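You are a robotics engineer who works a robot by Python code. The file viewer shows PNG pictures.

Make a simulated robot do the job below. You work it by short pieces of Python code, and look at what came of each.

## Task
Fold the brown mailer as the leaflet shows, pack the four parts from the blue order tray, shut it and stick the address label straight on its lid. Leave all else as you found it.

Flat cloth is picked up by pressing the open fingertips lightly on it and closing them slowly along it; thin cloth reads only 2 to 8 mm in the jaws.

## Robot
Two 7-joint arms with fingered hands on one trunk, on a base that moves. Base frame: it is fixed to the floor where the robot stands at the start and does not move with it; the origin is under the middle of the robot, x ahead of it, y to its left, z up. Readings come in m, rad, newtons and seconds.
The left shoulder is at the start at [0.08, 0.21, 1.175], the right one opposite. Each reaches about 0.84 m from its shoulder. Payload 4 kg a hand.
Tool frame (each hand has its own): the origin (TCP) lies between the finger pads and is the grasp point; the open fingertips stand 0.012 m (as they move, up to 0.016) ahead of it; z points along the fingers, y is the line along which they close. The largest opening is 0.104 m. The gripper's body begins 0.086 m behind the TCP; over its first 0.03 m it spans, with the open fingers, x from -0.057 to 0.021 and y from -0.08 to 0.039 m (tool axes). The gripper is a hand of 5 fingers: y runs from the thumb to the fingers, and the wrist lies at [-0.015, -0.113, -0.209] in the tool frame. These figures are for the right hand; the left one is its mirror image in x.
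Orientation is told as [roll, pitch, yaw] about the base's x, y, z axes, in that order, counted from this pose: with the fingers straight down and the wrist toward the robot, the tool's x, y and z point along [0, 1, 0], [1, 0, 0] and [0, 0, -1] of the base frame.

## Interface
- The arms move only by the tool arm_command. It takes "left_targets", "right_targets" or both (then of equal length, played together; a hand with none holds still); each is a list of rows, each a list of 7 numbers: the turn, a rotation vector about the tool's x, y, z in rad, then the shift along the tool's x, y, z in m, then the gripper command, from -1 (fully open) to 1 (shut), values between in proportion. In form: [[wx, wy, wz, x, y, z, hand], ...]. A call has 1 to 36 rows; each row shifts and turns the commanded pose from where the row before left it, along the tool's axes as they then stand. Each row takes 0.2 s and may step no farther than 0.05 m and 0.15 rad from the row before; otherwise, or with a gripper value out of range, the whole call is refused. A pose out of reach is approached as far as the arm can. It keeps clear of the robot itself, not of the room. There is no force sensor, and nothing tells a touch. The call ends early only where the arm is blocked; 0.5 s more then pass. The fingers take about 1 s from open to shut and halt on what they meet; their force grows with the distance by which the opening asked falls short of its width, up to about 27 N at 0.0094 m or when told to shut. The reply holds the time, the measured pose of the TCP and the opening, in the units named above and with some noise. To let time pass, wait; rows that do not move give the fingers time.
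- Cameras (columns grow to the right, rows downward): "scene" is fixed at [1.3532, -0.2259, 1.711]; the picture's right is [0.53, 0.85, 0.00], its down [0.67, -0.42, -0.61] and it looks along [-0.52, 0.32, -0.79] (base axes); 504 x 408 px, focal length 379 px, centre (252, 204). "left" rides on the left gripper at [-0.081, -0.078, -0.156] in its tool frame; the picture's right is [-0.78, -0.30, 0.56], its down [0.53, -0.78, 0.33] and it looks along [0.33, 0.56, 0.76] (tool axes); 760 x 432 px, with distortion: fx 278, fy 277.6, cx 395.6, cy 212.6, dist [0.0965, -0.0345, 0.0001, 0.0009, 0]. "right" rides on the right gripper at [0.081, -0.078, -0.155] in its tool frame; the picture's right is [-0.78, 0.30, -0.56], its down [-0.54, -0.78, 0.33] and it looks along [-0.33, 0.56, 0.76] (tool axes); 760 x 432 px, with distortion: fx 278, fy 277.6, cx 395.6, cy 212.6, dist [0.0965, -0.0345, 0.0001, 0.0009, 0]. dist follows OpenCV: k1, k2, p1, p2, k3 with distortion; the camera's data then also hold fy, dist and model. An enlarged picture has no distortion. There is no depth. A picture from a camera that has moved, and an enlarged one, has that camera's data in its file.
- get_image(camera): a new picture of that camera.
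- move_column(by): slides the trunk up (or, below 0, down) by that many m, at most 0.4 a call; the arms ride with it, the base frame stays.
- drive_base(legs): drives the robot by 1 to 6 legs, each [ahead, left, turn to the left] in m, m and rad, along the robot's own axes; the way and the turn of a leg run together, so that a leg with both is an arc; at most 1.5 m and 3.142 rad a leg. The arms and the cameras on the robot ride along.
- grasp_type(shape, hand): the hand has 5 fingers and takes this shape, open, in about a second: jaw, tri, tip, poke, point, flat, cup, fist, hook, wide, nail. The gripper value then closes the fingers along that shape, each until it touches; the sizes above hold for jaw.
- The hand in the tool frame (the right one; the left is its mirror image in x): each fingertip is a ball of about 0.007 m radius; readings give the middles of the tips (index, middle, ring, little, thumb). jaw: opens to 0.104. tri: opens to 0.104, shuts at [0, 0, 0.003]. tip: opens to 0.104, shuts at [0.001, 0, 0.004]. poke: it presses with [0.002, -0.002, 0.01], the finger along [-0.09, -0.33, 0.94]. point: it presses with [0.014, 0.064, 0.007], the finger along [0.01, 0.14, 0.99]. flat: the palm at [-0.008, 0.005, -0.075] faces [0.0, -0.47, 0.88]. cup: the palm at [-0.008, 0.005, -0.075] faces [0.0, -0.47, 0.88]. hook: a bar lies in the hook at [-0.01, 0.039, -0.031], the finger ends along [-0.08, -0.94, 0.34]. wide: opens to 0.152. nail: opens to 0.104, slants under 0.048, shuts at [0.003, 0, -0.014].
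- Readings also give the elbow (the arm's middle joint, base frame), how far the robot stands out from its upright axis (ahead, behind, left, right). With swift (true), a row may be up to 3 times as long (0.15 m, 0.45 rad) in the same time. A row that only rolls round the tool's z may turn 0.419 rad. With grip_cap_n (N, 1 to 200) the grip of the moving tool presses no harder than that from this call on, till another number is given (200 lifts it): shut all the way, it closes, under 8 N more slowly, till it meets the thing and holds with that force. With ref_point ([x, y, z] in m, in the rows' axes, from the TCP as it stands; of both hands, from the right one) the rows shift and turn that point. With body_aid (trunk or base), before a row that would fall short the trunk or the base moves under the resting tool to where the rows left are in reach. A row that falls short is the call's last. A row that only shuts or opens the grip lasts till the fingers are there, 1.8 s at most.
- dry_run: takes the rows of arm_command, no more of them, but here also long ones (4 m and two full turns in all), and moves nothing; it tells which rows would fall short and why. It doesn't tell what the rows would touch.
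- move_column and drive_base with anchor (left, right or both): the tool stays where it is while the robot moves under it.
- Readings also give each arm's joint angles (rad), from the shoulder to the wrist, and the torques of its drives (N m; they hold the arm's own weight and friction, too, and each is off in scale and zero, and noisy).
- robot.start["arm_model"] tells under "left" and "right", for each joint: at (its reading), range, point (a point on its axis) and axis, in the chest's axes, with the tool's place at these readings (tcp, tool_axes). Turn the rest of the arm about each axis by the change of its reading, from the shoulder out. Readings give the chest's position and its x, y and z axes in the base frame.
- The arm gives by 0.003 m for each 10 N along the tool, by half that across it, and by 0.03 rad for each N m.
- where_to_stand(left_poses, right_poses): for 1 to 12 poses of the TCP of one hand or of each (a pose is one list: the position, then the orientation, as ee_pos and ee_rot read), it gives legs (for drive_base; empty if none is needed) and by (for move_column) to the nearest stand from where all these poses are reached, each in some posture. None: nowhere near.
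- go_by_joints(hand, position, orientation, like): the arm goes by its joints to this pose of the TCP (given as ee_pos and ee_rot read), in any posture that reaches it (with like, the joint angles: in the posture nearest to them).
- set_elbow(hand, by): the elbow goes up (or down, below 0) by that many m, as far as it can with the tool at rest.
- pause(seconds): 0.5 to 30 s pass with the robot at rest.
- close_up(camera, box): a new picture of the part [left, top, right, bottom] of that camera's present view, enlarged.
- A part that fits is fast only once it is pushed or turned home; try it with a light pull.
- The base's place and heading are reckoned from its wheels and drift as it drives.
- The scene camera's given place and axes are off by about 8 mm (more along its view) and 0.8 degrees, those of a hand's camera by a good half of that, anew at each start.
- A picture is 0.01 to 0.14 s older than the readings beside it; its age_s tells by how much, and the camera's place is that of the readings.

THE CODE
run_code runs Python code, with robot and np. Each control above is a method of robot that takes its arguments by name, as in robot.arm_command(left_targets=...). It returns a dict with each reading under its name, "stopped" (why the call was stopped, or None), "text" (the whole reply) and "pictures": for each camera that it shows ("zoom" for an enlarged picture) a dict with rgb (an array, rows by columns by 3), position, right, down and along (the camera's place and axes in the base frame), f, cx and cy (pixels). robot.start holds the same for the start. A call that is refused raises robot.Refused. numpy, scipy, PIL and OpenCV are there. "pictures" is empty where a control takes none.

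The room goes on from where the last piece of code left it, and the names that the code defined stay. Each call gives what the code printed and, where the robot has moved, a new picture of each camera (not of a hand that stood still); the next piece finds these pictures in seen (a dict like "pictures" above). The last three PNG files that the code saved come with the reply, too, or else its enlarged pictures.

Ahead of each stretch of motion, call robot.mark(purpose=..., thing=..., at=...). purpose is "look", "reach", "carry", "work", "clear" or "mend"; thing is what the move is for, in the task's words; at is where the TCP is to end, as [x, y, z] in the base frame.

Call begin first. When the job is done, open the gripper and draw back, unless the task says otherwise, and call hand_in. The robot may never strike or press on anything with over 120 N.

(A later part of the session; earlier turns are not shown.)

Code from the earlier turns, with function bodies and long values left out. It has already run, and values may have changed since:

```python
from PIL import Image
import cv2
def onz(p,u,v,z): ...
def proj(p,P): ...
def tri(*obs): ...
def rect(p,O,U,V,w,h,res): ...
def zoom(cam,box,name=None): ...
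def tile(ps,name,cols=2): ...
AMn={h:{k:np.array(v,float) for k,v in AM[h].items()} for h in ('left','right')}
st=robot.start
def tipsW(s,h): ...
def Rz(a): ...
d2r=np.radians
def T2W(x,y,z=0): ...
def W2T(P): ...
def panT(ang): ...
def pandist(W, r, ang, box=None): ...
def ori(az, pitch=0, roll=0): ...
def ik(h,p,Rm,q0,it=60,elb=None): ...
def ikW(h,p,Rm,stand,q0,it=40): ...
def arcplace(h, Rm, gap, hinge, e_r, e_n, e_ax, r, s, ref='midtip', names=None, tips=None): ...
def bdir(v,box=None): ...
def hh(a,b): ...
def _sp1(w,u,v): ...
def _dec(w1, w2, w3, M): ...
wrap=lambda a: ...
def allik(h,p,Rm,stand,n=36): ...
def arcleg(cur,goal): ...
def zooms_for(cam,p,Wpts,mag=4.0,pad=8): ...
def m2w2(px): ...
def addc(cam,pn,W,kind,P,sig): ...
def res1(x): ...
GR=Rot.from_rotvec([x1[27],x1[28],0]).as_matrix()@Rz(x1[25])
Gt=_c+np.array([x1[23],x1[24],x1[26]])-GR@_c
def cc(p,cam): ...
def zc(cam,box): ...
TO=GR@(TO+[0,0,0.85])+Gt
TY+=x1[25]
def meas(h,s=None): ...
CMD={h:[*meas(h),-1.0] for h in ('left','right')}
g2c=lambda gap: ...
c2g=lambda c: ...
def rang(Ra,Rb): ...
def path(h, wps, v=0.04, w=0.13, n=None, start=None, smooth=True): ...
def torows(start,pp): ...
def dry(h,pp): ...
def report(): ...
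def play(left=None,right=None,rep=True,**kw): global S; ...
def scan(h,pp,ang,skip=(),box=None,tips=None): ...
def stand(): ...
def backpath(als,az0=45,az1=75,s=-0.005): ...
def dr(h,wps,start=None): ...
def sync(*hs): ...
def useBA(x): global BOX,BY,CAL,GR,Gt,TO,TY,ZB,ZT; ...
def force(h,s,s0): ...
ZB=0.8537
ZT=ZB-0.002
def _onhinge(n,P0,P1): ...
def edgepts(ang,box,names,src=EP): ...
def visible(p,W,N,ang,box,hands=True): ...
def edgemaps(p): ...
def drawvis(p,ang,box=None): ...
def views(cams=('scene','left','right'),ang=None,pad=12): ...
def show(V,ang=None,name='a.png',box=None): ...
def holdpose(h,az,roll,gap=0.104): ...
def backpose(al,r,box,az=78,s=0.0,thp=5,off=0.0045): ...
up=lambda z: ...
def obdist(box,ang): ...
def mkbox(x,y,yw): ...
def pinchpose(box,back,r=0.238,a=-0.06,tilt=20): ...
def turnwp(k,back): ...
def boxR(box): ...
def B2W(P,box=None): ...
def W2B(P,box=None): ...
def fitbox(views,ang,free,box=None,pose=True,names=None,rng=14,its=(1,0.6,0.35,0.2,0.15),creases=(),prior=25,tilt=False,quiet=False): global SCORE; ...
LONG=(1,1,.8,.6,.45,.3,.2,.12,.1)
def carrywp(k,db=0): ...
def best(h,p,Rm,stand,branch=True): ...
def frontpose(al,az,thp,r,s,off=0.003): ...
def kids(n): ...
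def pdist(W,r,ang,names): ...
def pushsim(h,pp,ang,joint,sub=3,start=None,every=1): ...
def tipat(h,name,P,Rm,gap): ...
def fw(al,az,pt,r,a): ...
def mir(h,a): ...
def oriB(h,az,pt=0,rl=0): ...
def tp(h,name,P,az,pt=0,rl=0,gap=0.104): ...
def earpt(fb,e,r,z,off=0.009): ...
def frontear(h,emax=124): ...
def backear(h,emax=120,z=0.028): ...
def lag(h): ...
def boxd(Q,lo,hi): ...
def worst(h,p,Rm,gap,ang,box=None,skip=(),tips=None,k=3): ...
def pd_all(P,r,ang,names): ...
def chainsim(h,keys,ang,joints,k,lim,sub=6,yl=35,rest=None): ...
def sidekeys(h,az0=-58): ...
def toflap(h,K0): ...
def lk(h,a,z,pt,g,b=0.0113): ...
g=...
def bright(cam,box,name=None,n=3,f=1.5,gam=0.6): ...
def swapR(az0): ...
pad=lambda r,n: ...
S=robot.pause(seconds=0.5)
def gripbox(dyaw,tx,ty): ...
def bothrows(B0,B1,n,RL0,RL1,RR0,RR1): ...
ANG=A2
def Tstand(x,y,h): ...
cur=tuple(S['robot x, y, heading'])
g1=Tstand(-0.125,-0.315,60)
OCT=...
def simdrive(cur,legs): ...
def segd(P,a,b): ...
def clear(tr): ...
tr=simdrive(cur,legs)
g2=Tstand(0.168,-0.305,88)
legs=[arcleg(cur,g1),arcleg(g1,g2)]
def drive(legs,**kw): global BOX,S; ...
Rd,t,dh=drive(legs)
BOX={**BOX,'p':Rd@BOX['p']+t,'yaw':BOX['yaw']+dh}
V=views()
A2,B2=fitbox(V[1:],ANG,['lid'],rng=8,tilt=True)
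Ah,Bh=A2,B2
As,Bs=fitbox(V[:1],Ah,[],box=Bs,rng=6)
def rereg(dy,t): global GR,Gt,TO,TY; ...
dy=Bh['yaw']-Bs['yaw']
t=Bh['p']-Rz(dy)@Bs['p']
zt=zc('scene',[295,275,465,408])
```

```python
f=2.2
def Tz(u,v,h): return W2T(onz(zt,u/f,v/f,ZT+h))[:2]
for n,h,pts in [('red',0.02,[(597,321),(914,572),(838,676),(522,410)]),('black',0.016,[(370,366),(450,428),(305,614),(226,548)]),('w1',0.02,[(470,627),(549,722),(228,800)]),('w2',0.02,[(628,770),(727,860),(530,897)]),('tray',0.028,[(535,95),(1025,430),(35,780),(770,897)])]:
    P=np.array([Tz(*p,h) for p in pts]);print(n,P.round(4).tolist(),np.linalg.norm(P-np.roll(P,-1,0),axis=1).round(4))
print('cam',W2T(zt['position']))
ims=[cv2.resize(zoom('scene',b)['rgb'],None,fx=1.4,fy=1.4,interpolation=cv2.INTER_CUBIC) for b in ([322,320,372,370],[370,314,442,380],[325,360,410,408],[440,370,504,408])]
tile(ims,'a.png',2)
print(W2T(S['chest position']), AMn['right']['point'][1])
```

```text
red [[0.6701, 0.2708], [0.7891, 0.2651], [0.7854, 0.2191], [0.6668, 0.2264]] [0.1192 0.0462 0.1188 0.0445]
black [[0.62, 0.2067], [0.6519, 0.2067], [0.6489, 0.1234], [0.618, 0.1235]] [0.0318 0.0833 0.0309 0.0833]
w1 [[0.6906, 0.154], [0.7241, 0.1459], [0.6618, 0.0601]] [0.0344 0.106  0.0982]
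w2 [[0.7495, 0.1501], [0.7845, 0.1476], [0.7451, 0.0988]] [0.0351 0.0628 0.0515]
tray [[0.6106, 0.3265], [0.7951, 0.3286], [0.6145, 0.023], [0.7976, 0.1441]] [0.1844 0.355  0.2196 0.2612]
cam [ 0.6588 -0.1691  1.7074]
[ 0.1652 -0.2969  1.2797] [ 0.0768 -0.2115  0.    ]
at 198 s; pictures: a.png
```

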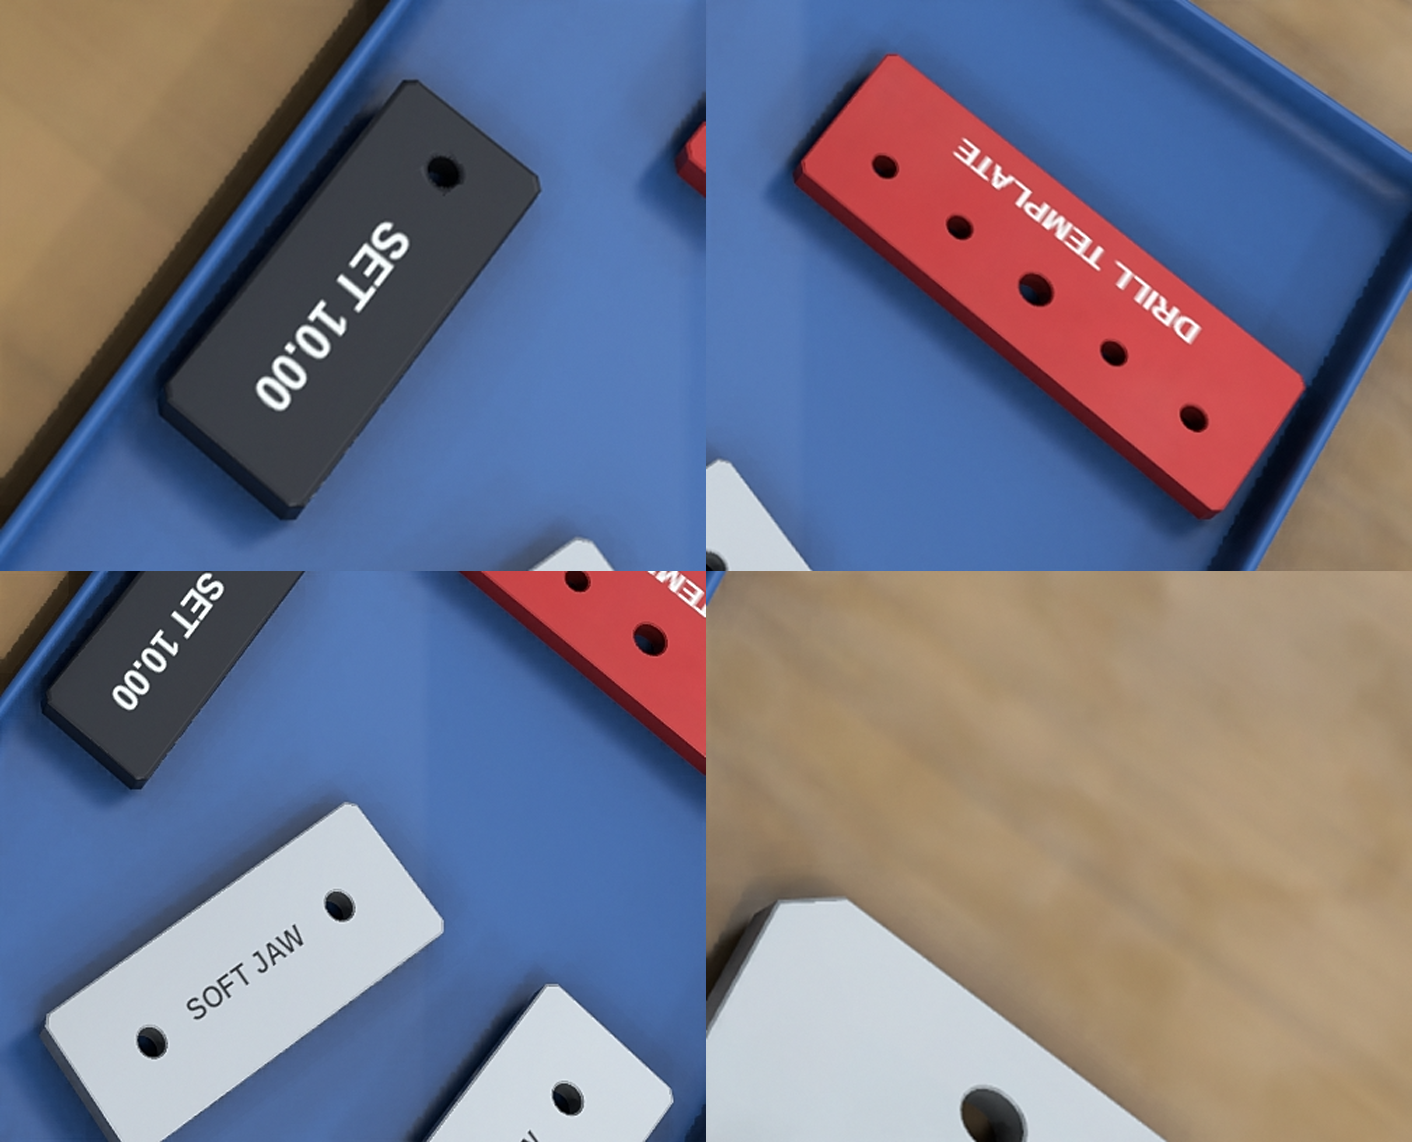

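```python
BOX=Bh;ANG=Ah
sync('left','right')
qL=W2B(meas('left')[0]);qR=W2B(meas('right')[0]);print(qL,qR)
Bn={'p':T2W(0.21,0.14,ZB-0.001-0.0005),'yaw':TY+np.pi}
Rd=boxR(Bn)@boxR(BOX).T
rl,rr=bothrows(BOX,Bn,5,CMD['left'][1],Rd@CMD['left'][1],CMD['right'][1],Rd@CMD['right'][1])
robot.mark(purpose='carry',thing='mailer',at=list(map(float,rr[-1][0])))
op=lambda r:[r[-1],(r[-1][0],r[-1][1],0.65),(r[-1][0],r[-1][1],g2c(0.036))]
play(left=rl+op(rl),right=rr+op(rr))
BOX={'p':T2W(0.21,0.14,ZB-0.001),'yaw':TY+np.pi};BY=np.degrees(BOX['yaw'])
V=views()
A2,B2=fitbox(V,ANG,['lid','back','front'],rng=10,its=LONG)
show(V,A2,box=B2)
```

```text
[ 0.1103 -0.0047  0.034 ] [-0.1119  0.0111  0.0194]
["left joints allow a turn about the tool's z of: [2.443, -2.793]", "right joints allow a turn about the tool's z of: [5.061, -2.443]"]
left box [100.1 -17.6  -3.1] err mm [-0.8 -1.7 -0.6] deg [-0.2  0.2  0.2] gap 0.0328 q [ 0.7   0.54 -1.09  1.54  1.02 -1.45 -1.19] tau [-0.61, 7.7, 2.32, 4.69, 0.83, 0.73, 0.02] elbow [0.5468, -0.4022, 1.0178]
right box [-123.     6.5  -23.7] err mm [-2.9 -1.3 -1. ] deg [-0.   0.1 -0.2] gap 0.0359 q [-0.13  0.29  0.36  1.55  0.59 -1.81 -1.64] tau [-0.66, 8.23, -0.53, 6.34, 0.78, -0.03, -0.02] elbow [1.0387, -0.2656, 0.9852]
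dpose mm [-4.   0.4] dyaw 0.0  {'lid': -0.4, 'back': 91.9, 'front': 88.5} score 0.73 440
at 201 s; pictures: scene, right, left, a.png
```

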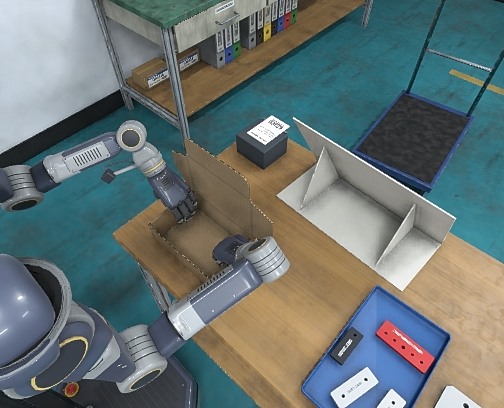

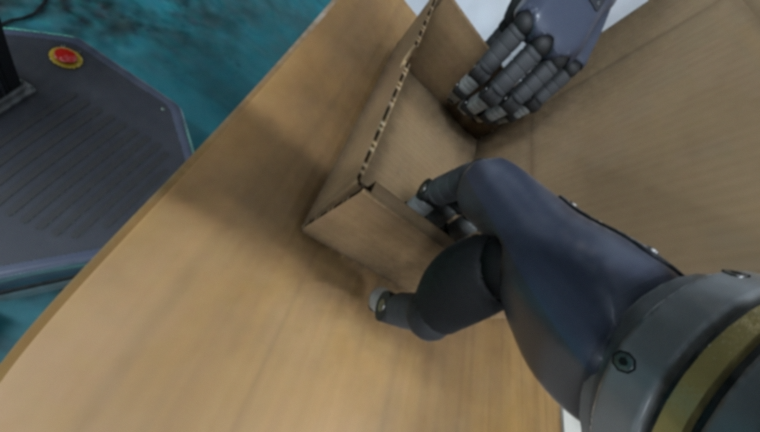

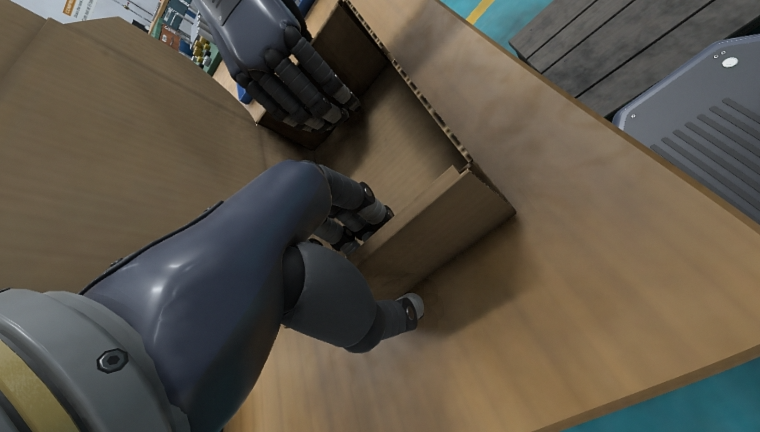

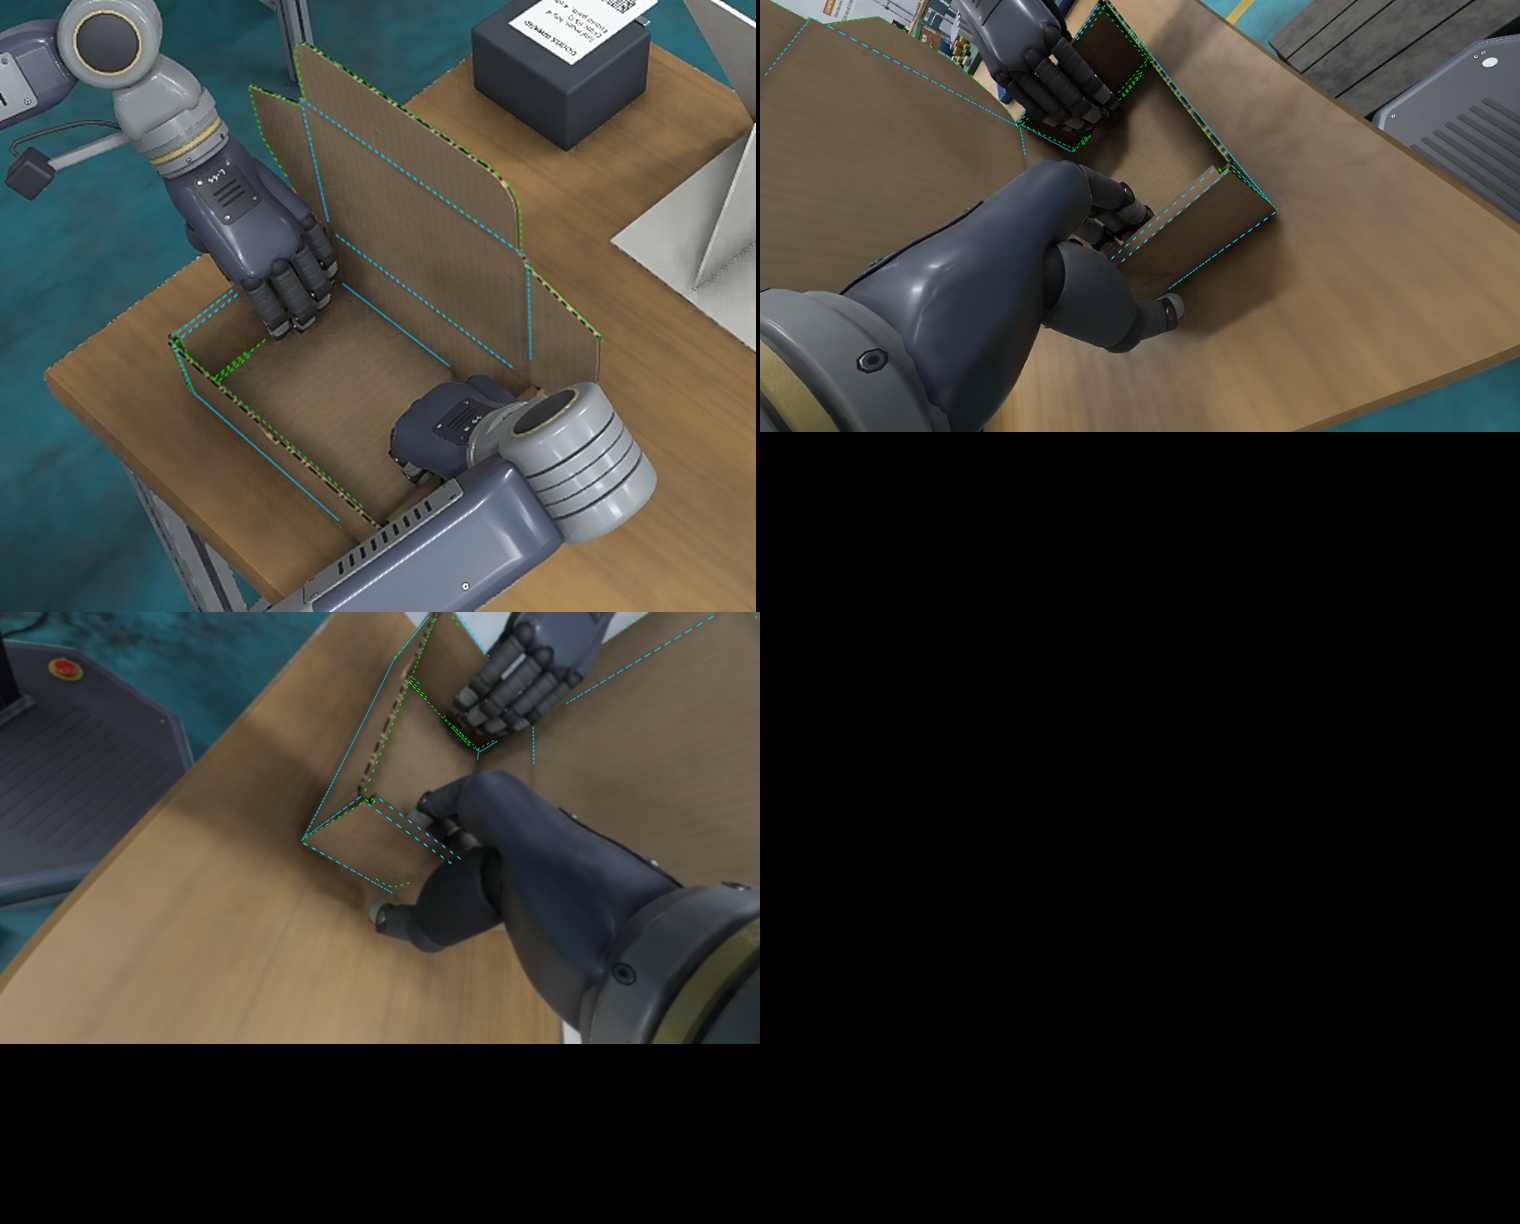

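```python
BOX=B2;ANG=A2;BY=np.degrees(BOX['yaw'])
oriT=lambda az,pt=0,rl=0: ori(np.degrees(TY)+az,pt,rl)
pL,RL=CMD['left'][:2];pR,RR=CMD['right'][:2]
lw=[(pL+[0,0,0.035],RL,g2c(0.04)),(B2W([0.125,0.008,0.10]),RL,g2c(0.045)),(B2W([0.29,0.07,0.16]),oriB('left',-25,10,-4),g2c(0.06))]
rl=path('left',lw,v=0.04)
rw=[(pR+[0,0,0.04],RR,g2c(0.04)),(B2W([-0.125,0.016,0.10]),RR,g2c(0.045)),(T2W(0.47,0.12,ZT+0.125),oriT(140,0,-2),g2c(0.08)),(T2W(0.637,0.165,ZT+0.085),oriT(90),g2c(0.104))]
rr=path('right',rw,v=0.048)
scan('left',rl,ANG);scan('right',rr,ANG)
print(dr('left',rl),dr('right',rr))
robot.mark(purpose='reach',thing='black setting block in the order tray',at=list(map(float,rw[-1][0])))
play(left=rl,right=rr)
```

```text
left 7 [((14.5, 'inP', 'idxtip'), 0), ((20.4, 'inP', 'idxtip'), 1), ((36.8, 'inP', 'idxtip'), 2)]
right 14 [((10.8, 'sideM', 'thtip'), 0), ((21.5, 'inM', 'idxtip'), 1), ((27.5, 'rimM', 'idxtip'), 2)]
every row is in reach every row is in reach
["left joints allow a turn about the tool's z of: [2.967, -2.618]", "right joints allow a turn about the tool's z of: [3.491, -2.443]"]
left box [290.2  73.5 161. ] err mm [0.2 3.5 1. ] deg [-0.   0.  -0.1] gap 0.0602 q [ 1.45  0.42 -0.9   2.01  1.27 -1.88 -1.04] tau [-0.89, 5.64, 1.14, 3.73, 0.92, 0.88, -0.03] elbow [0.5736, -0.4954, 1.0018]
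right box [-425.3  -24.5   81.5] err mm [-2.3  0.9 -2.5] deg [-0.2  0.1 -0.2] gap 0.0976 q [ 0.56  0.5   0.28  1.5   0.35 -1.54 -0.79] tau [-0.96, 11.08, -1.01, 6.77, 0.5, 0.42, -0.01] elbow [1.0991, -0.1968, 1.0078]
at 205 s; pictures: scene, right, left
```

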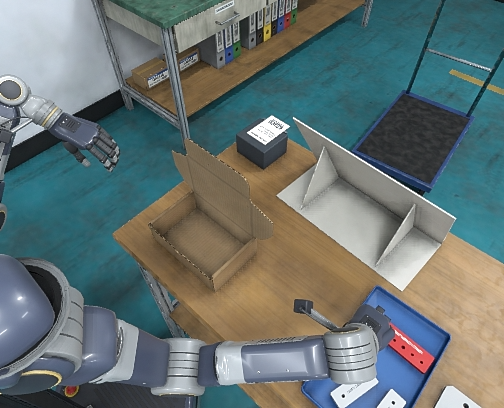

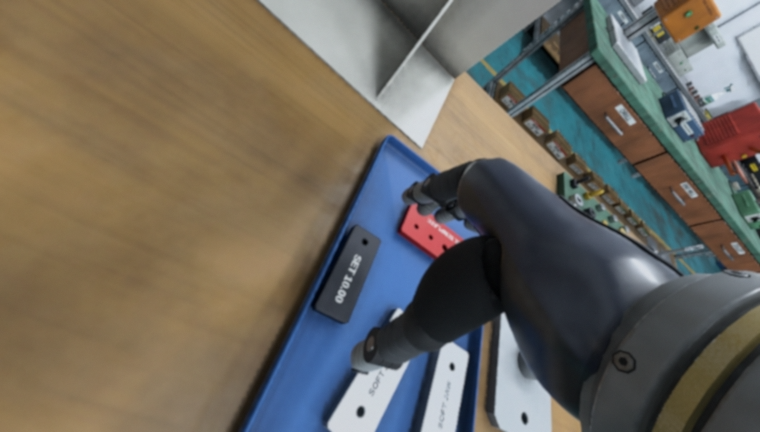

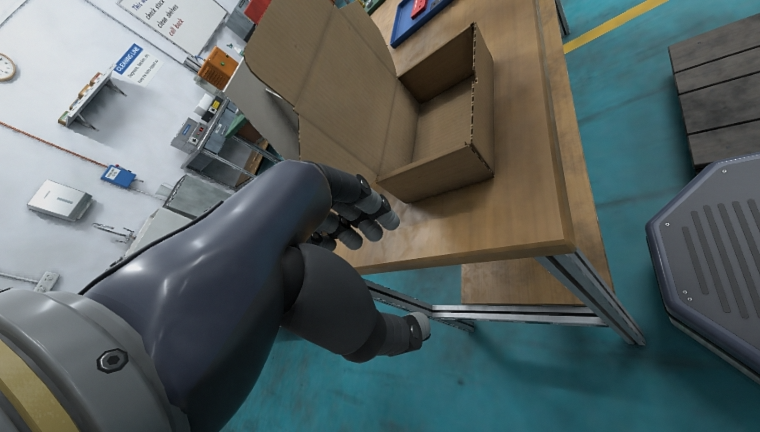

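```python
zr1=zc('right',[290,195,470,335]);zr2=zc('right',[310,300,490,432])
tile([cv2.resize(z['rgb'],None,fx=1.5,fy=1.5,interpolation=cv2.INTER_CUBIC) for z in (zr1,zr2)],'a.png',1)
print(zr1['rgb'].shape,zr2['rgb'].shape)
bright('left',[400,20,500,130],'b.png',n=3);
zb=zc('scene',[140,130,280,300]);Image.fromarray(cv2.resize(zb['rgb'],None,fx=2,fy=2,interpolation=cv2.INTER_CUBIC)).save('c.png')
```

```text
(434, 760, 3) (434, 760, 3)
at 210 s; pictures: a.png, b.png, c.png
```

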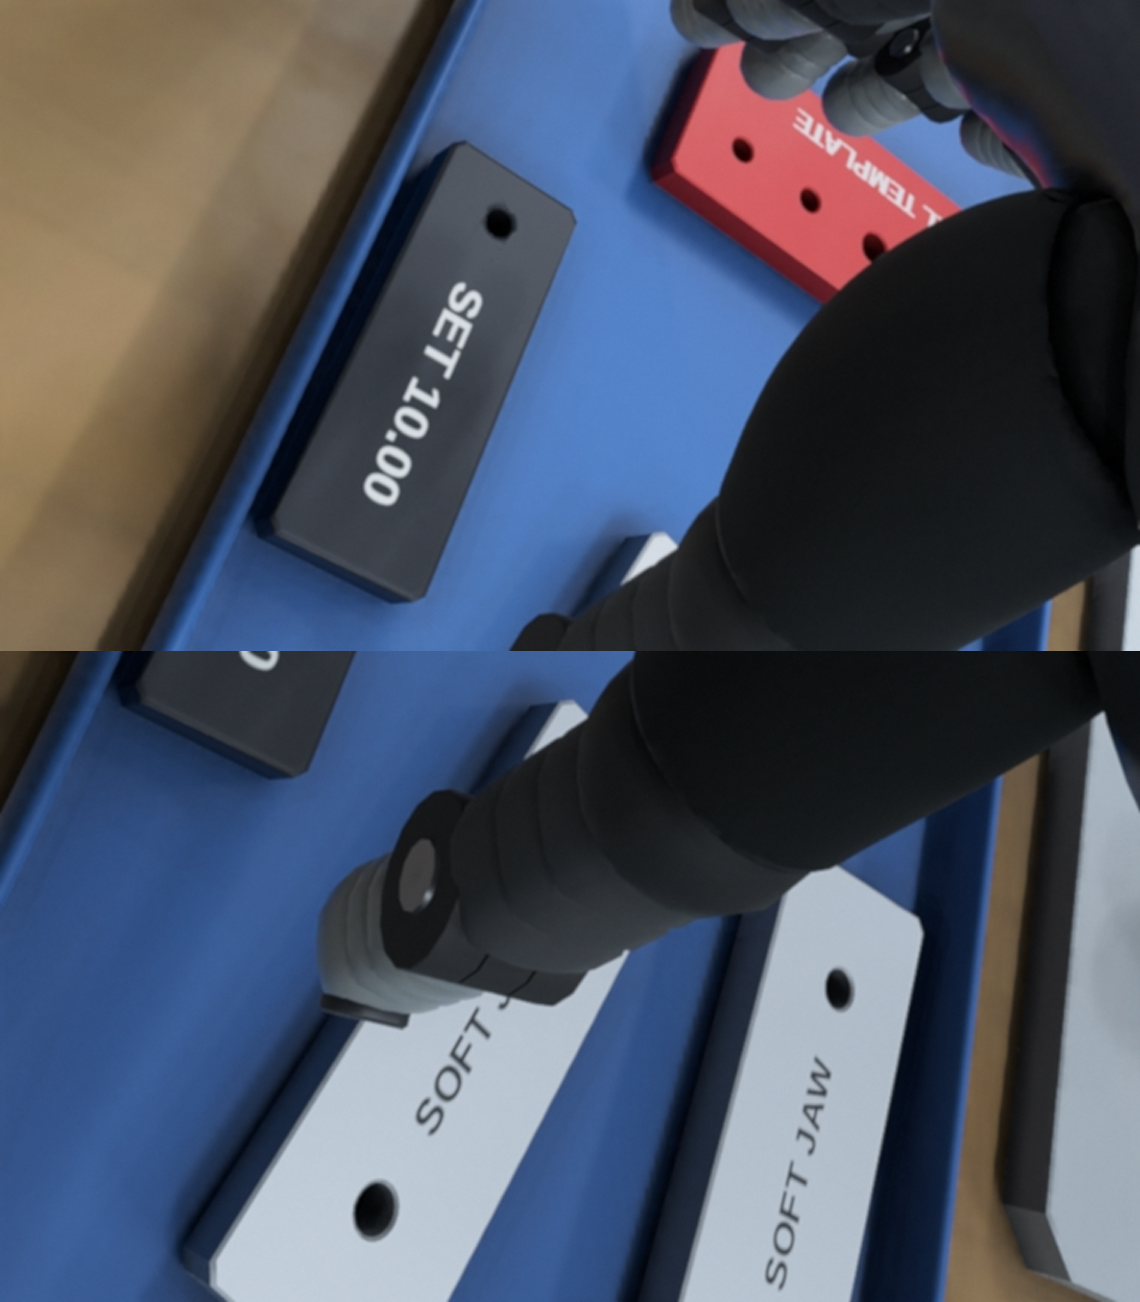

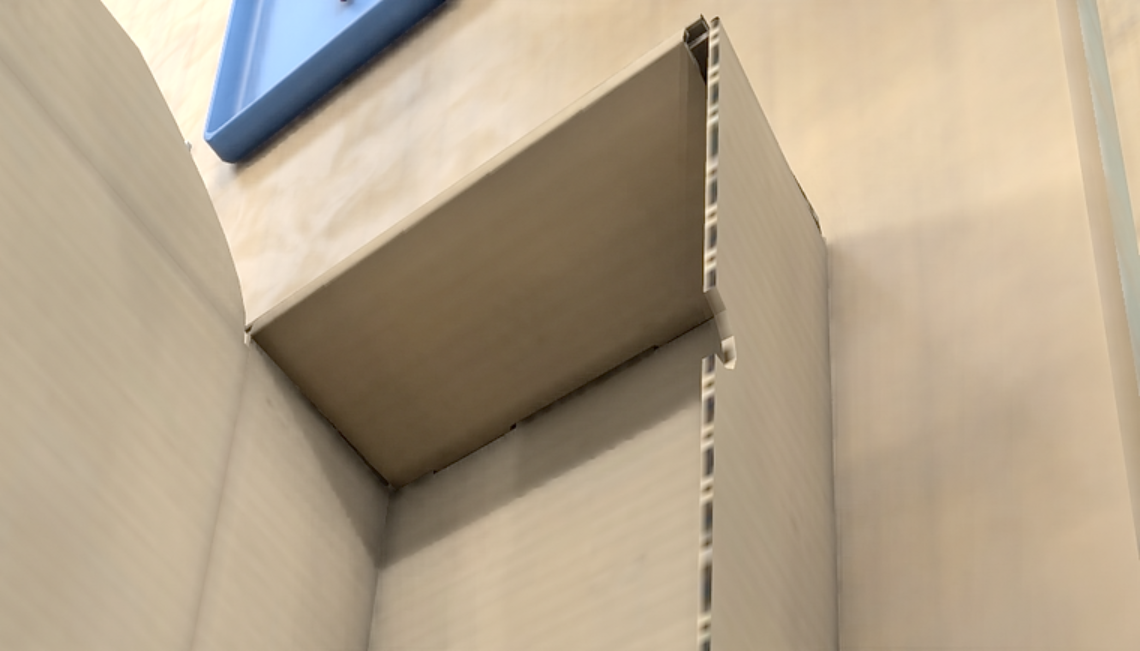

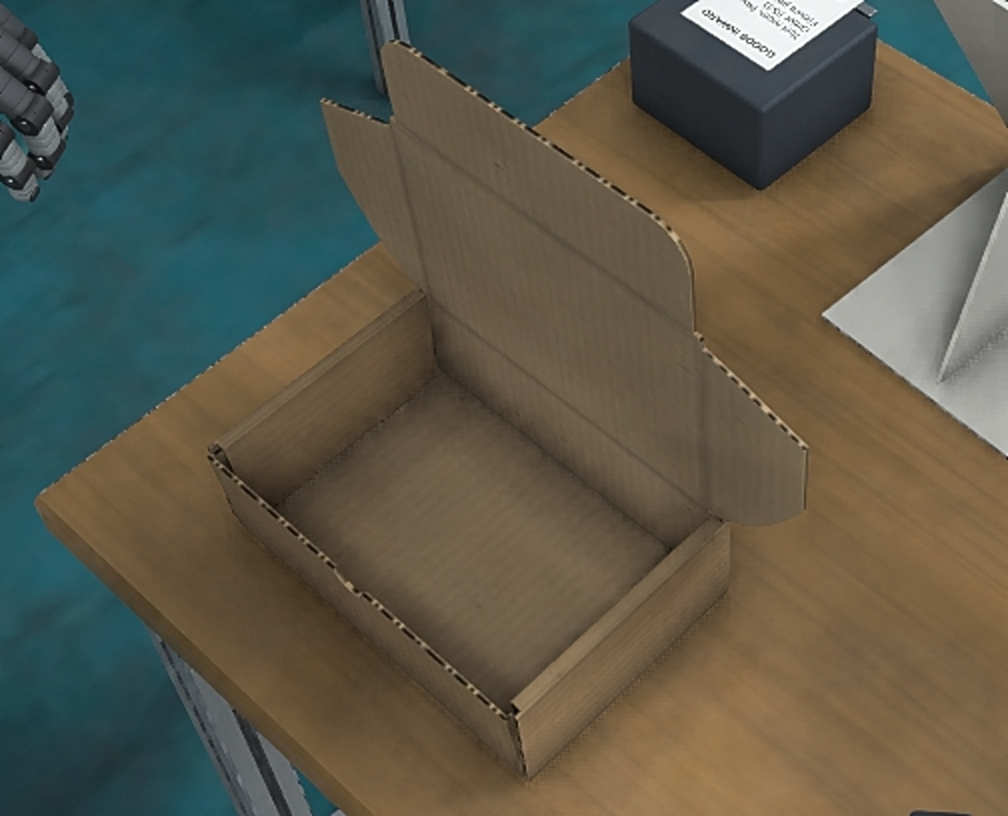

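```python
def t2(zr,a,b):
    X,e=tri((zr,a[0]/1.5,a[1]/1.5),(zt,b[0]/2.2,b[1]/2.2));q=W2T(X);q[2]-=ZT;return (q*1000).round(1),e
for n,zr,a,b in [('black hole',zr1,(500,222),(392,421)),('red1',zr1,(742,149),(592,409)),('red2',zr1,(810,200),(649,455)),('w1 near',zr2,(375,559),(315,819)),('w2 far',zr2,(838,338),(641,863)),('w1 far corner',zr1,(660,533),(470,630)),('black far L',zr1,(460,143),(372,369)),('black far R',zr1,(575,217),(446,428)),('black near R',zr1,(418,598),(303,612))]:
    print(n,*t2(zr,a,b))
def hgt(z,top,bot,h0):
    P=onz(z,top[0]/1.5,top[1]/1.5,ZT+h0)
    hs=np.arange(0,0.03,0.0002);d=[np.linalg.norm(proj(z,P-[0,0,h])-np.array(bot)/1.5) for h in hs];return hs[np.argmin(d)],min(d)
print('black',hgt(zr1,(272,520),(256,527),0.014),'w1',hgt(zr2,(212,610),(186,600),0.02),hgt(zr1,(650,534),(628,539),0.02),'red',hgt(zr1,(671,160),(652,173),0.016))
def rectT(z,x0,x1,y0,y1,h,res=0.00025): return rect(z,T2W(x0,y1,ZT+h),Rz(TY)@[1,0,0],Rz(TY)@[0,-1,0],x1-x0,y1-y0,res)
pr=cc(robot.get_image(camera='right')['pictures']['right'],'right')
def grid(im,x0,y1,res=0.00025):
    im=im.copy()
    for x in np.arange(np.ceil(x0/0.02)*0.02,x0+im.shape[1]*res,0.02): u=int((x-x0)/res);cv2.line(im,(u,0),(u,im.shape[0]),(0,255,0),1);cv2.putText(im,'%.0f'%(x*1000),(u+2,12),0,0.4,(255,255,0))
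    for y in np.arange(np.floor(y1/0.02)*0.02,y1-im.shape[0]*res,-0.02): v=int((y1-y)/res);cv2.line(im,(0,v),(im.shape[1],v),(0,255,0),1);cv2.putText(im,'%.0f'%(y*1000),(2,v-2),0,0.4,(255,255,0))
    return im
tile([grid(rectT(z,0.6,0.81,0.01,0.3,0.015),0.6,0.3) for z in (zt,pr)],'a.png',2)
```

```text
black hole [635.6 196.6  18.7] [0.0021, 0.0021]
red1 [683.6 245.8  17.4] [0.0019, 0.0019]
red2 [705.9 245.5  16.2] [0.002, 0.002]
w1 near [686.5  78.9  10.7] [0.0029, 0.0029]
w2 far [766.9 135.1  12.6] [0.0029, 0.0029]
w1 far corner [691.5 157.7  15.8] [0.0027, 0.0027]
black far L [620.8 205.6  21.7] [0.0017, 0.0017]
black far R [650.4 206.9  18.1] [0.002, 0.002]
black near R [649.  127.8  13.4] [0.0034, 0.0034]
black (np.float64(0.008400000000000001), np.float64(1.9851070991973963)) w1 (np.float64(0.0086), np.float64(2.8279380320276495)) (np.float64(0.0078000000000000005), np.float64(1.3418276829385172)) red (np.float64(0.008), np.float64(1.9459202818010435))
at 212 s; pictures: a.png
```

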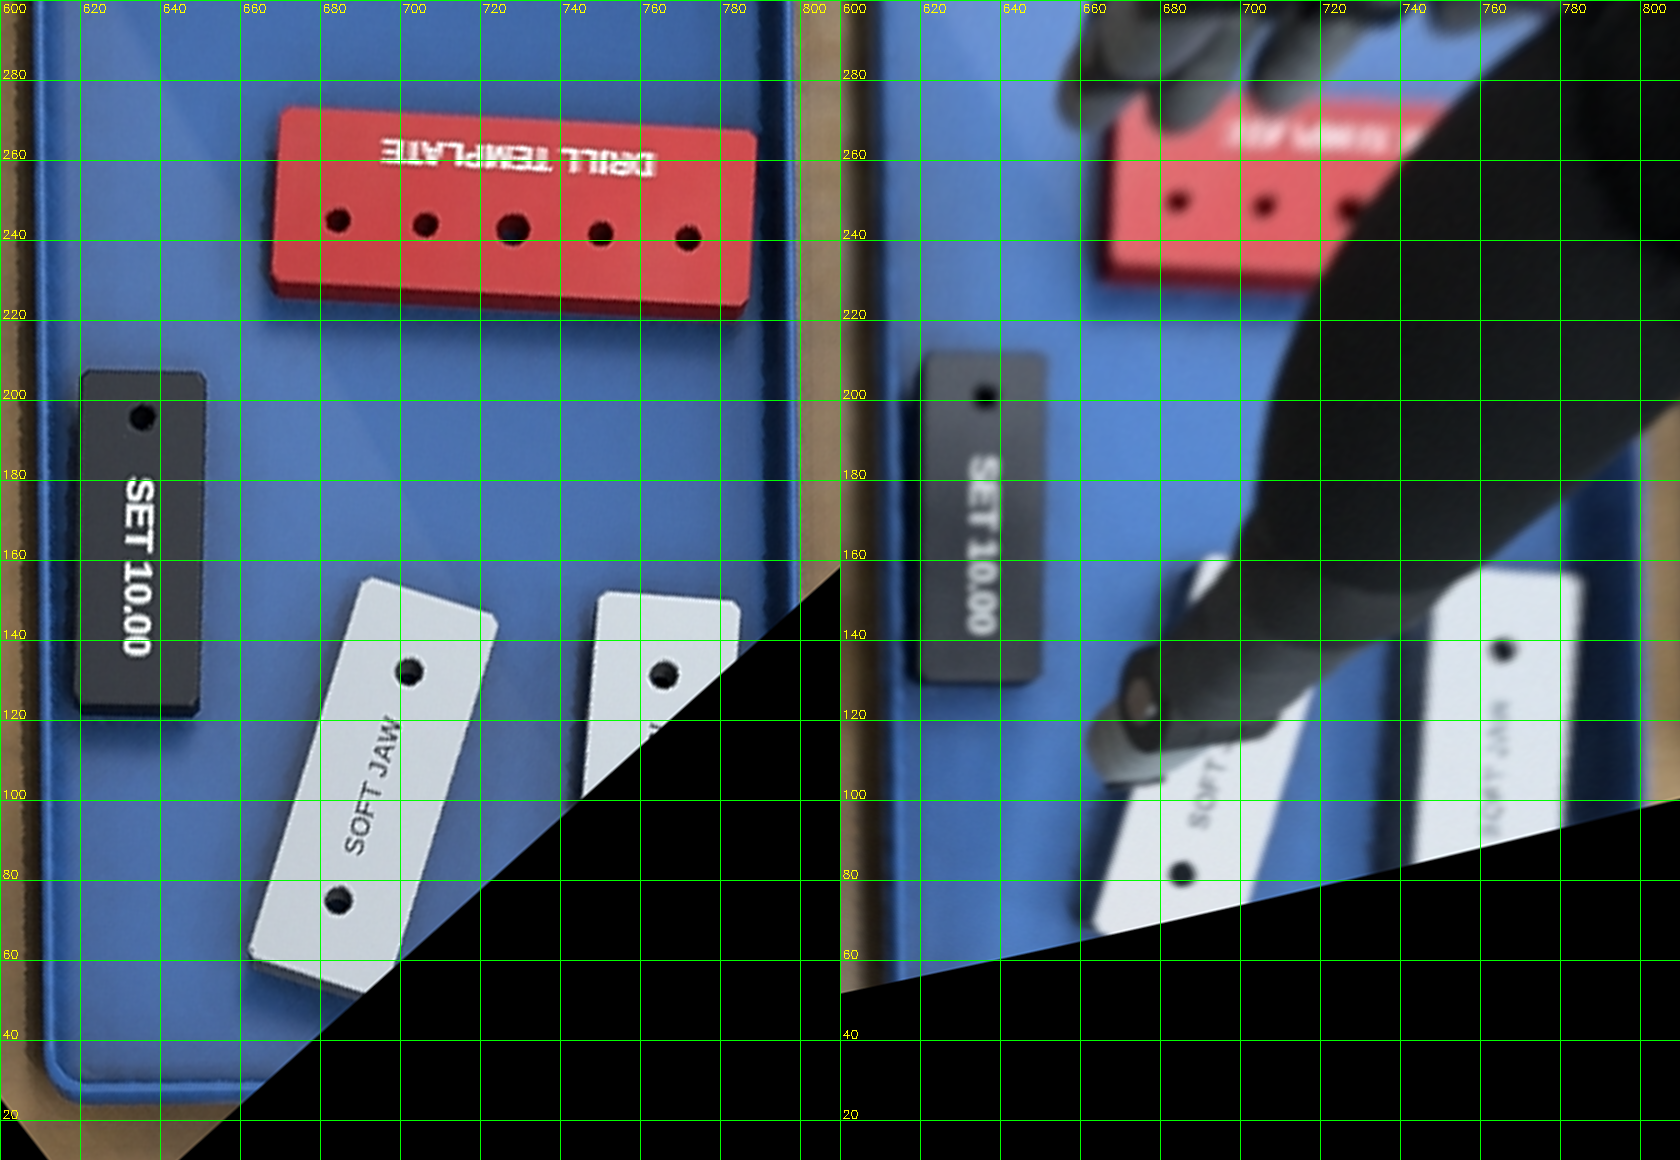

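```python
ZF=0.0035
def gpose(x,y,az,h,pt=1.5,rl=0): return T2W(x,y,ZT+h),oriT(az,pt,rl)
p,R=gpose(0.728,0.2535,87,ZF+0.0095)
e=meas('right')[0]-CMD['right'][0];print(e)
pc=p-e*[0.5,0.5,0.6]
rw=[(pc+[0,0,0.04],R,g2c(0.066)),(pc+[0,0,0.012],R,g2c(0.064),0.02),(pc,R,g2c(0.064),0.008)]
rr=path('right',rw,v=0.04)
print(dr('right',rr))
robot.mark(purpose='reach',thing='red drill template',at=list(map(float,p)))
play(right=rr)
def tipsT(h='right'):
    q=W2T(np.array(tipsW(S,h)));q[:,2]-=ZT;return (q*1000).round(1)
print(tipsT())
zoom('right',[290,150,520,400],'b.png');
```

```text
[ 0.0025 -0.     -0.0025]
every row is in reach
["right joints allow a turn about the tool's z of: [1.92, -0.524]"]
left box [290.5  73.8 160.9] err mm [0.5 3.8 0.9] deg [-0.   0.  -0.1] gap 0.0602 q [ 1.45  0.42 -0.9   2.01  1.27 -1.88 -1.04] tau [-0.88, 5.9, 0.7, 3.31, 0.87, 0.97, -0.03] elbow [0.5736, -0.4954, 1.0018]
right box [-515.3 -115.9   13.3] err mm [-2.4 -1.5 -0.2] deg [-0.2  0.2  0. ] gap 0.0643 q [ 0.65  0.84  0.28  0.7   0.33 -1.09 -0.95] tau [-0.71, 11.45, -0.6, 4.97, 0.2, 0.03, -0.07] elbow [1.138, -0.1205, 1.0642]
[[725.8 294.6  11.2]
 [741.3 293.4  11.6]
 [758.1 293.9  14.9]
 [771.9 288.6  26.3]
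 [727.8 215.1  10.7]]
at 216 s; pictures: scene, right, b.png
```

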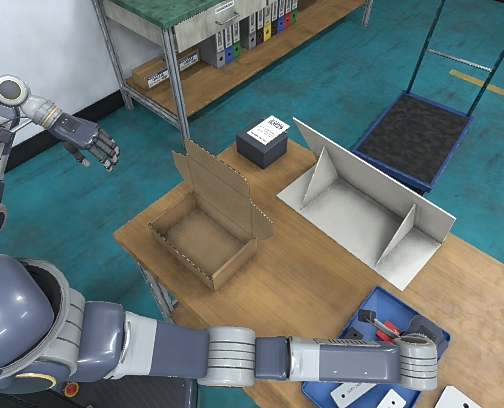

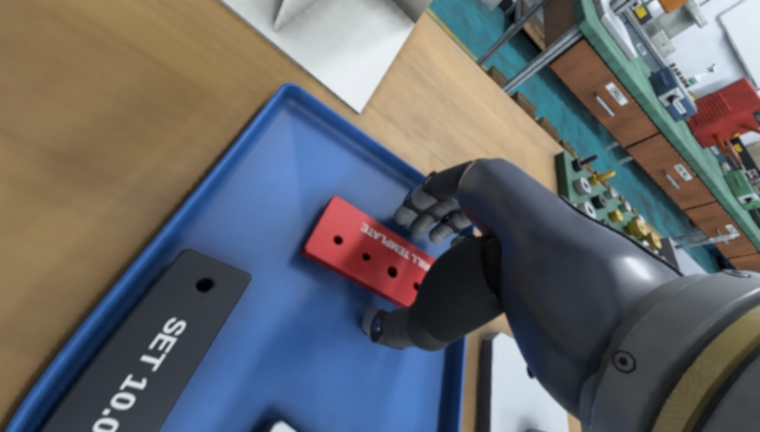

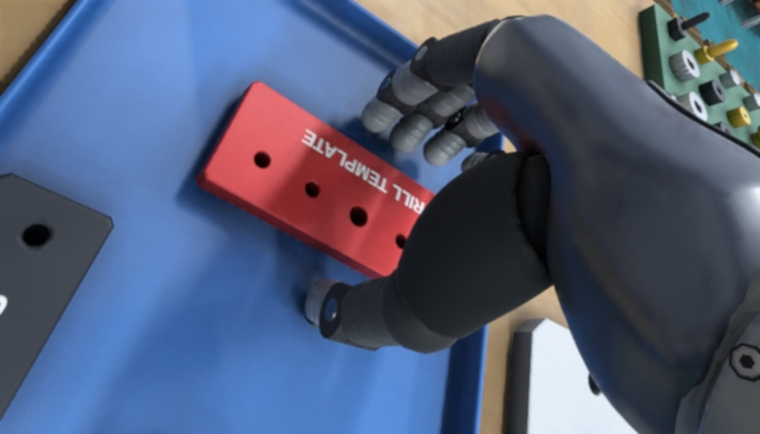

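```python
p,R,_=CMD['right']
robot.mark(purpose='reach',thing='red drill template',at=list(map(float,p)))
play(right=[(p,R,g2c(0.048)),(p,R,g2c(0.03))],rep=False)
print(S['right_finger_gap'],tipsT());Sg=S;GP=meas('right')
assert 0.036<S['right_finger_gap']<0.05
g=g2c(0.03)
tgt=B2W([-0.03,-0.02,0.0105])
Rp=oriB('right',-90,1.5,0)
rw=[(p+[0,0,0.012],R,g,0.008),(p+[0,0,0.06],R,g,0.025),(T2W(0.50,0.15,ZT+0.12),Rp,g),(B2W([-0.05,-0.002,0.112]),Rp,g),]
rr=path('right',rw,v=0.045)
scan('right',rr,ANG)
print(dr('right',rr))
robot.mark(purpose='carry',thing='red drill template',at=list(map(float,tgt)))
play(right=rr)
print(S['right_finger_gap'])
```

```text
["right joints allow a turn about the tool's z of: [1.92, -0.524]"]
0.036 [[725.6 281.4  10.3]
 [742.8 280.6  11.9]
 [758.9 278.3  14.2]
 [773.3 275.1  25.5]
 [727.  228.7  10.4]]
Traceback (most recent call last):
  File "code116", line 5, in <module>
    assert 0.036<S['right_finger_gap']<0.05
           ^^^^^^^^^^^^^^^^^^^^^^^^^^^^^^^^
AssertionError
at 218 s; pictures: scene, right
```

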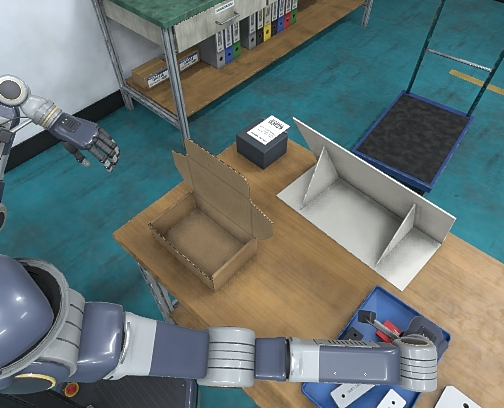

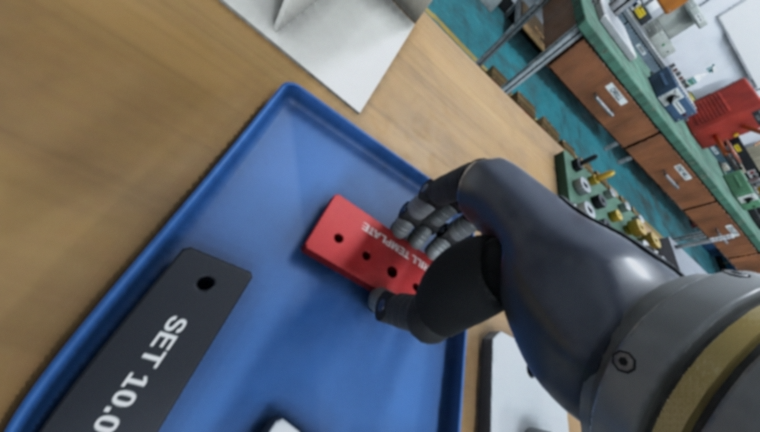

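```python
g=g2c(0.03)
z0=zoom('right',[290,180,470,340])
robot.mark(purpose='carry',thing='red drill template',at=list(map(float,B2W([-0.03,-0.02,0.0105]))))
play(right=path('right',[(p+[0,0,0.021],R,g)],n=3))
print(S['right_finger_gap'],tipsT())
z1=zoom('right',[290,180,470,340])
tile([z0['rgb'],z1['rgb']],'a.png',2)
```

```text
["right joints allow a turn about the tool's z of: [1.92, -0.524]"]
left box [289.8  73.3 161.2] err mm [-0.2  3.3  1.2] deg [-0.1  0.1 -0.1] gap 0.0602 q [ 1.45  0.42 -0.9   2.01  1.27 -1.88 -1.04] tau [-0.39, 5.67, 0.87, 3.63, 0.85, 0.88, -0.02] elbow [0.5736, -0.4954, 1.0018]
right box [-514.6 -113.5   32.2] err mm [-1.7  0.9 -2.3] deg [-0.2  0.3 -0.2] gap 0.0364 q [ 0.65  0.84  0.27  0.78  0.32 -1.15 -0.92] tau [-0.67, 16.21, -0.77, 7.26, 0.74, 0.51, -0.02] elbow [1.1373, -0.1187, 1.0671]
0.0364 [[724.9 279.6  29.4]
 [741.2 279.4  29.6]
 [756.6 274.3  33.7]
 [772.6 273.   44.4]
 [726.8 226.9  28.9]]
at 219 s; pictures: scene, right, a.png
```

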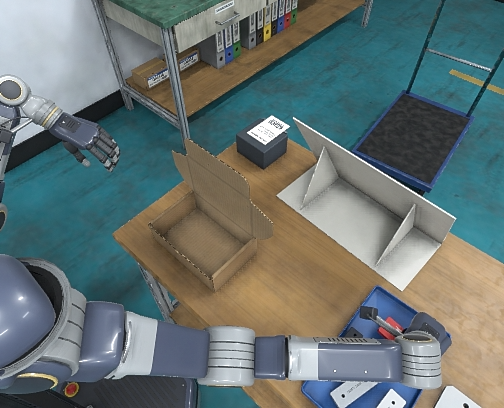

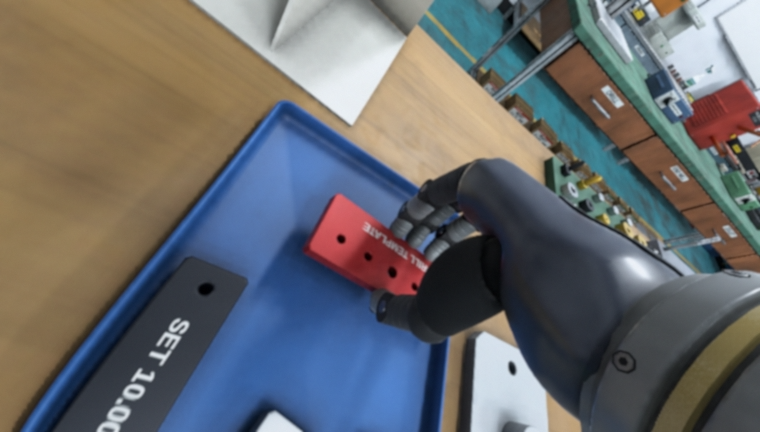

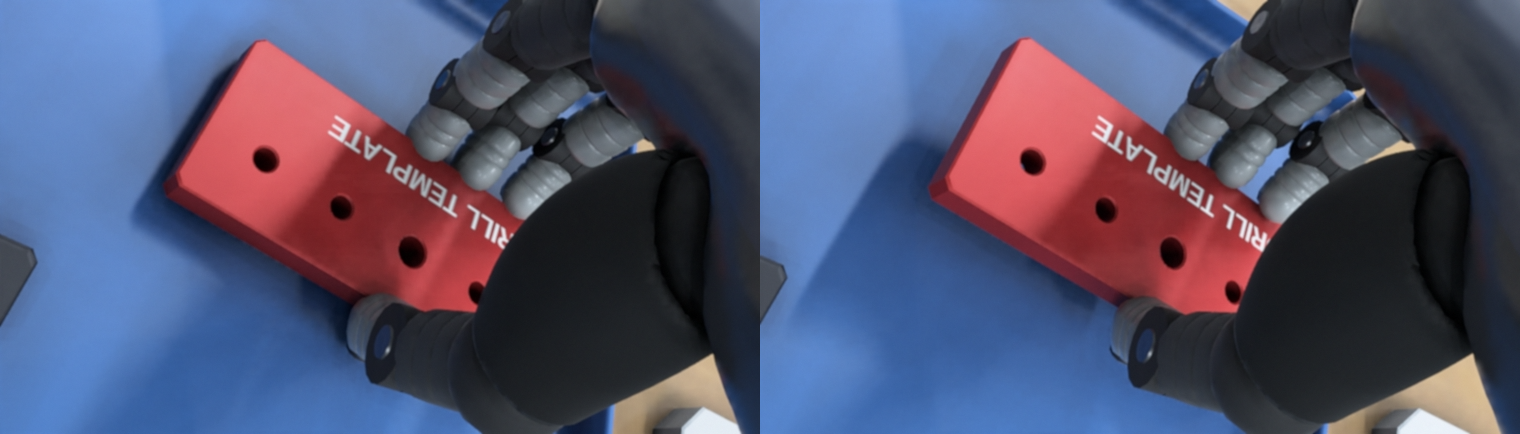

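```python
Rp=oriB('right',-90,1.5,0)
rw=[(T2W(0.70,0.235,ZT+0.06),R,g,0.02),(T2W(0.52,0.165,ZT+0.09),Rp,g),(B2W([-0.16,0.0,0.108]),Rp,g),(B2W([-0.04,-0.008,0.102]),Rp,g,0.03),(B2W([-0.028,-0.016,0.05]),Rp,g,0.02)]
rr=path('right',rw,v=0.04)
scan('right',rr,ANG)
def partscan(rr,half,zoff=-0.012):
    C=np.array([[x,y,-zoff] for x in np.linspace(-half[0],half[0],9) for y in np.linspace(-half[1],half[1],5)]);o=[]
    for i,(p,R,_) in enumerate(rr):
        W=C@R.T+p;d=pandist(W,np.zeros(len(W)),ANG,None);o.append(min((round(float(v.min())*1000,1),n,i) for n,v in d.items() if n!='base'))
    print('part',sorted(o)[:3])
partscan(rr,(0.06,0.0225))
print(dr('right',rr))
play(right=rr)
V=views()
A2,B2=fitbox(V,ANG,['lid','back','front'],rng=6)
show(V,A2,box=B2)
```

```text
right 18 [((0.4, 'lid', 'mid'), 17), ((2.8, 'lid', 'mid'), 16), ((5.1, 'lid', 'mid'), 15)]
part [(18.4, 'inM', 15), (19.2, 'inM', 14), (20.2, 'inM', 13)]
every row is in reach
["right joints allow a turn about the tool's z of: [1.222, -3.84]"]
left box [290.7  72.9 161.3] err mm [0.7 2.9 1.3] deg [-0.   0.  -0.1] gap 0.0602 q [ 1.45  0.42 -0.9   2.01  1.27 -1.88 -1.04] tau [-0.33, 5.25, 1.01, 3.75, 0.94, 0.89, -0.04] elbow [0.5736, -0.4954, 1.0018]
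right box [-29.3 -14.7  51.4] err mm [-1.3  1.3  1.4] deg [-0.4  0.1 -0.1] gap 0.0363 q [-0.24  0.13 -0.24  1.83 -0.25 -1.35  0.44] tau [-0.64, 7.0, -0.22, 7.25, -0.41, 0.86, -0.05] elbow [1.0712, -0.3057, 0.9802]
dpose mm [ 1.3 -1.8] dyaw 0.37  {'lid': -1.8, 'back': 92.7, 'front': 89.2} score 0.64 470
at 224 s; pictures: scene, right, a.png
```

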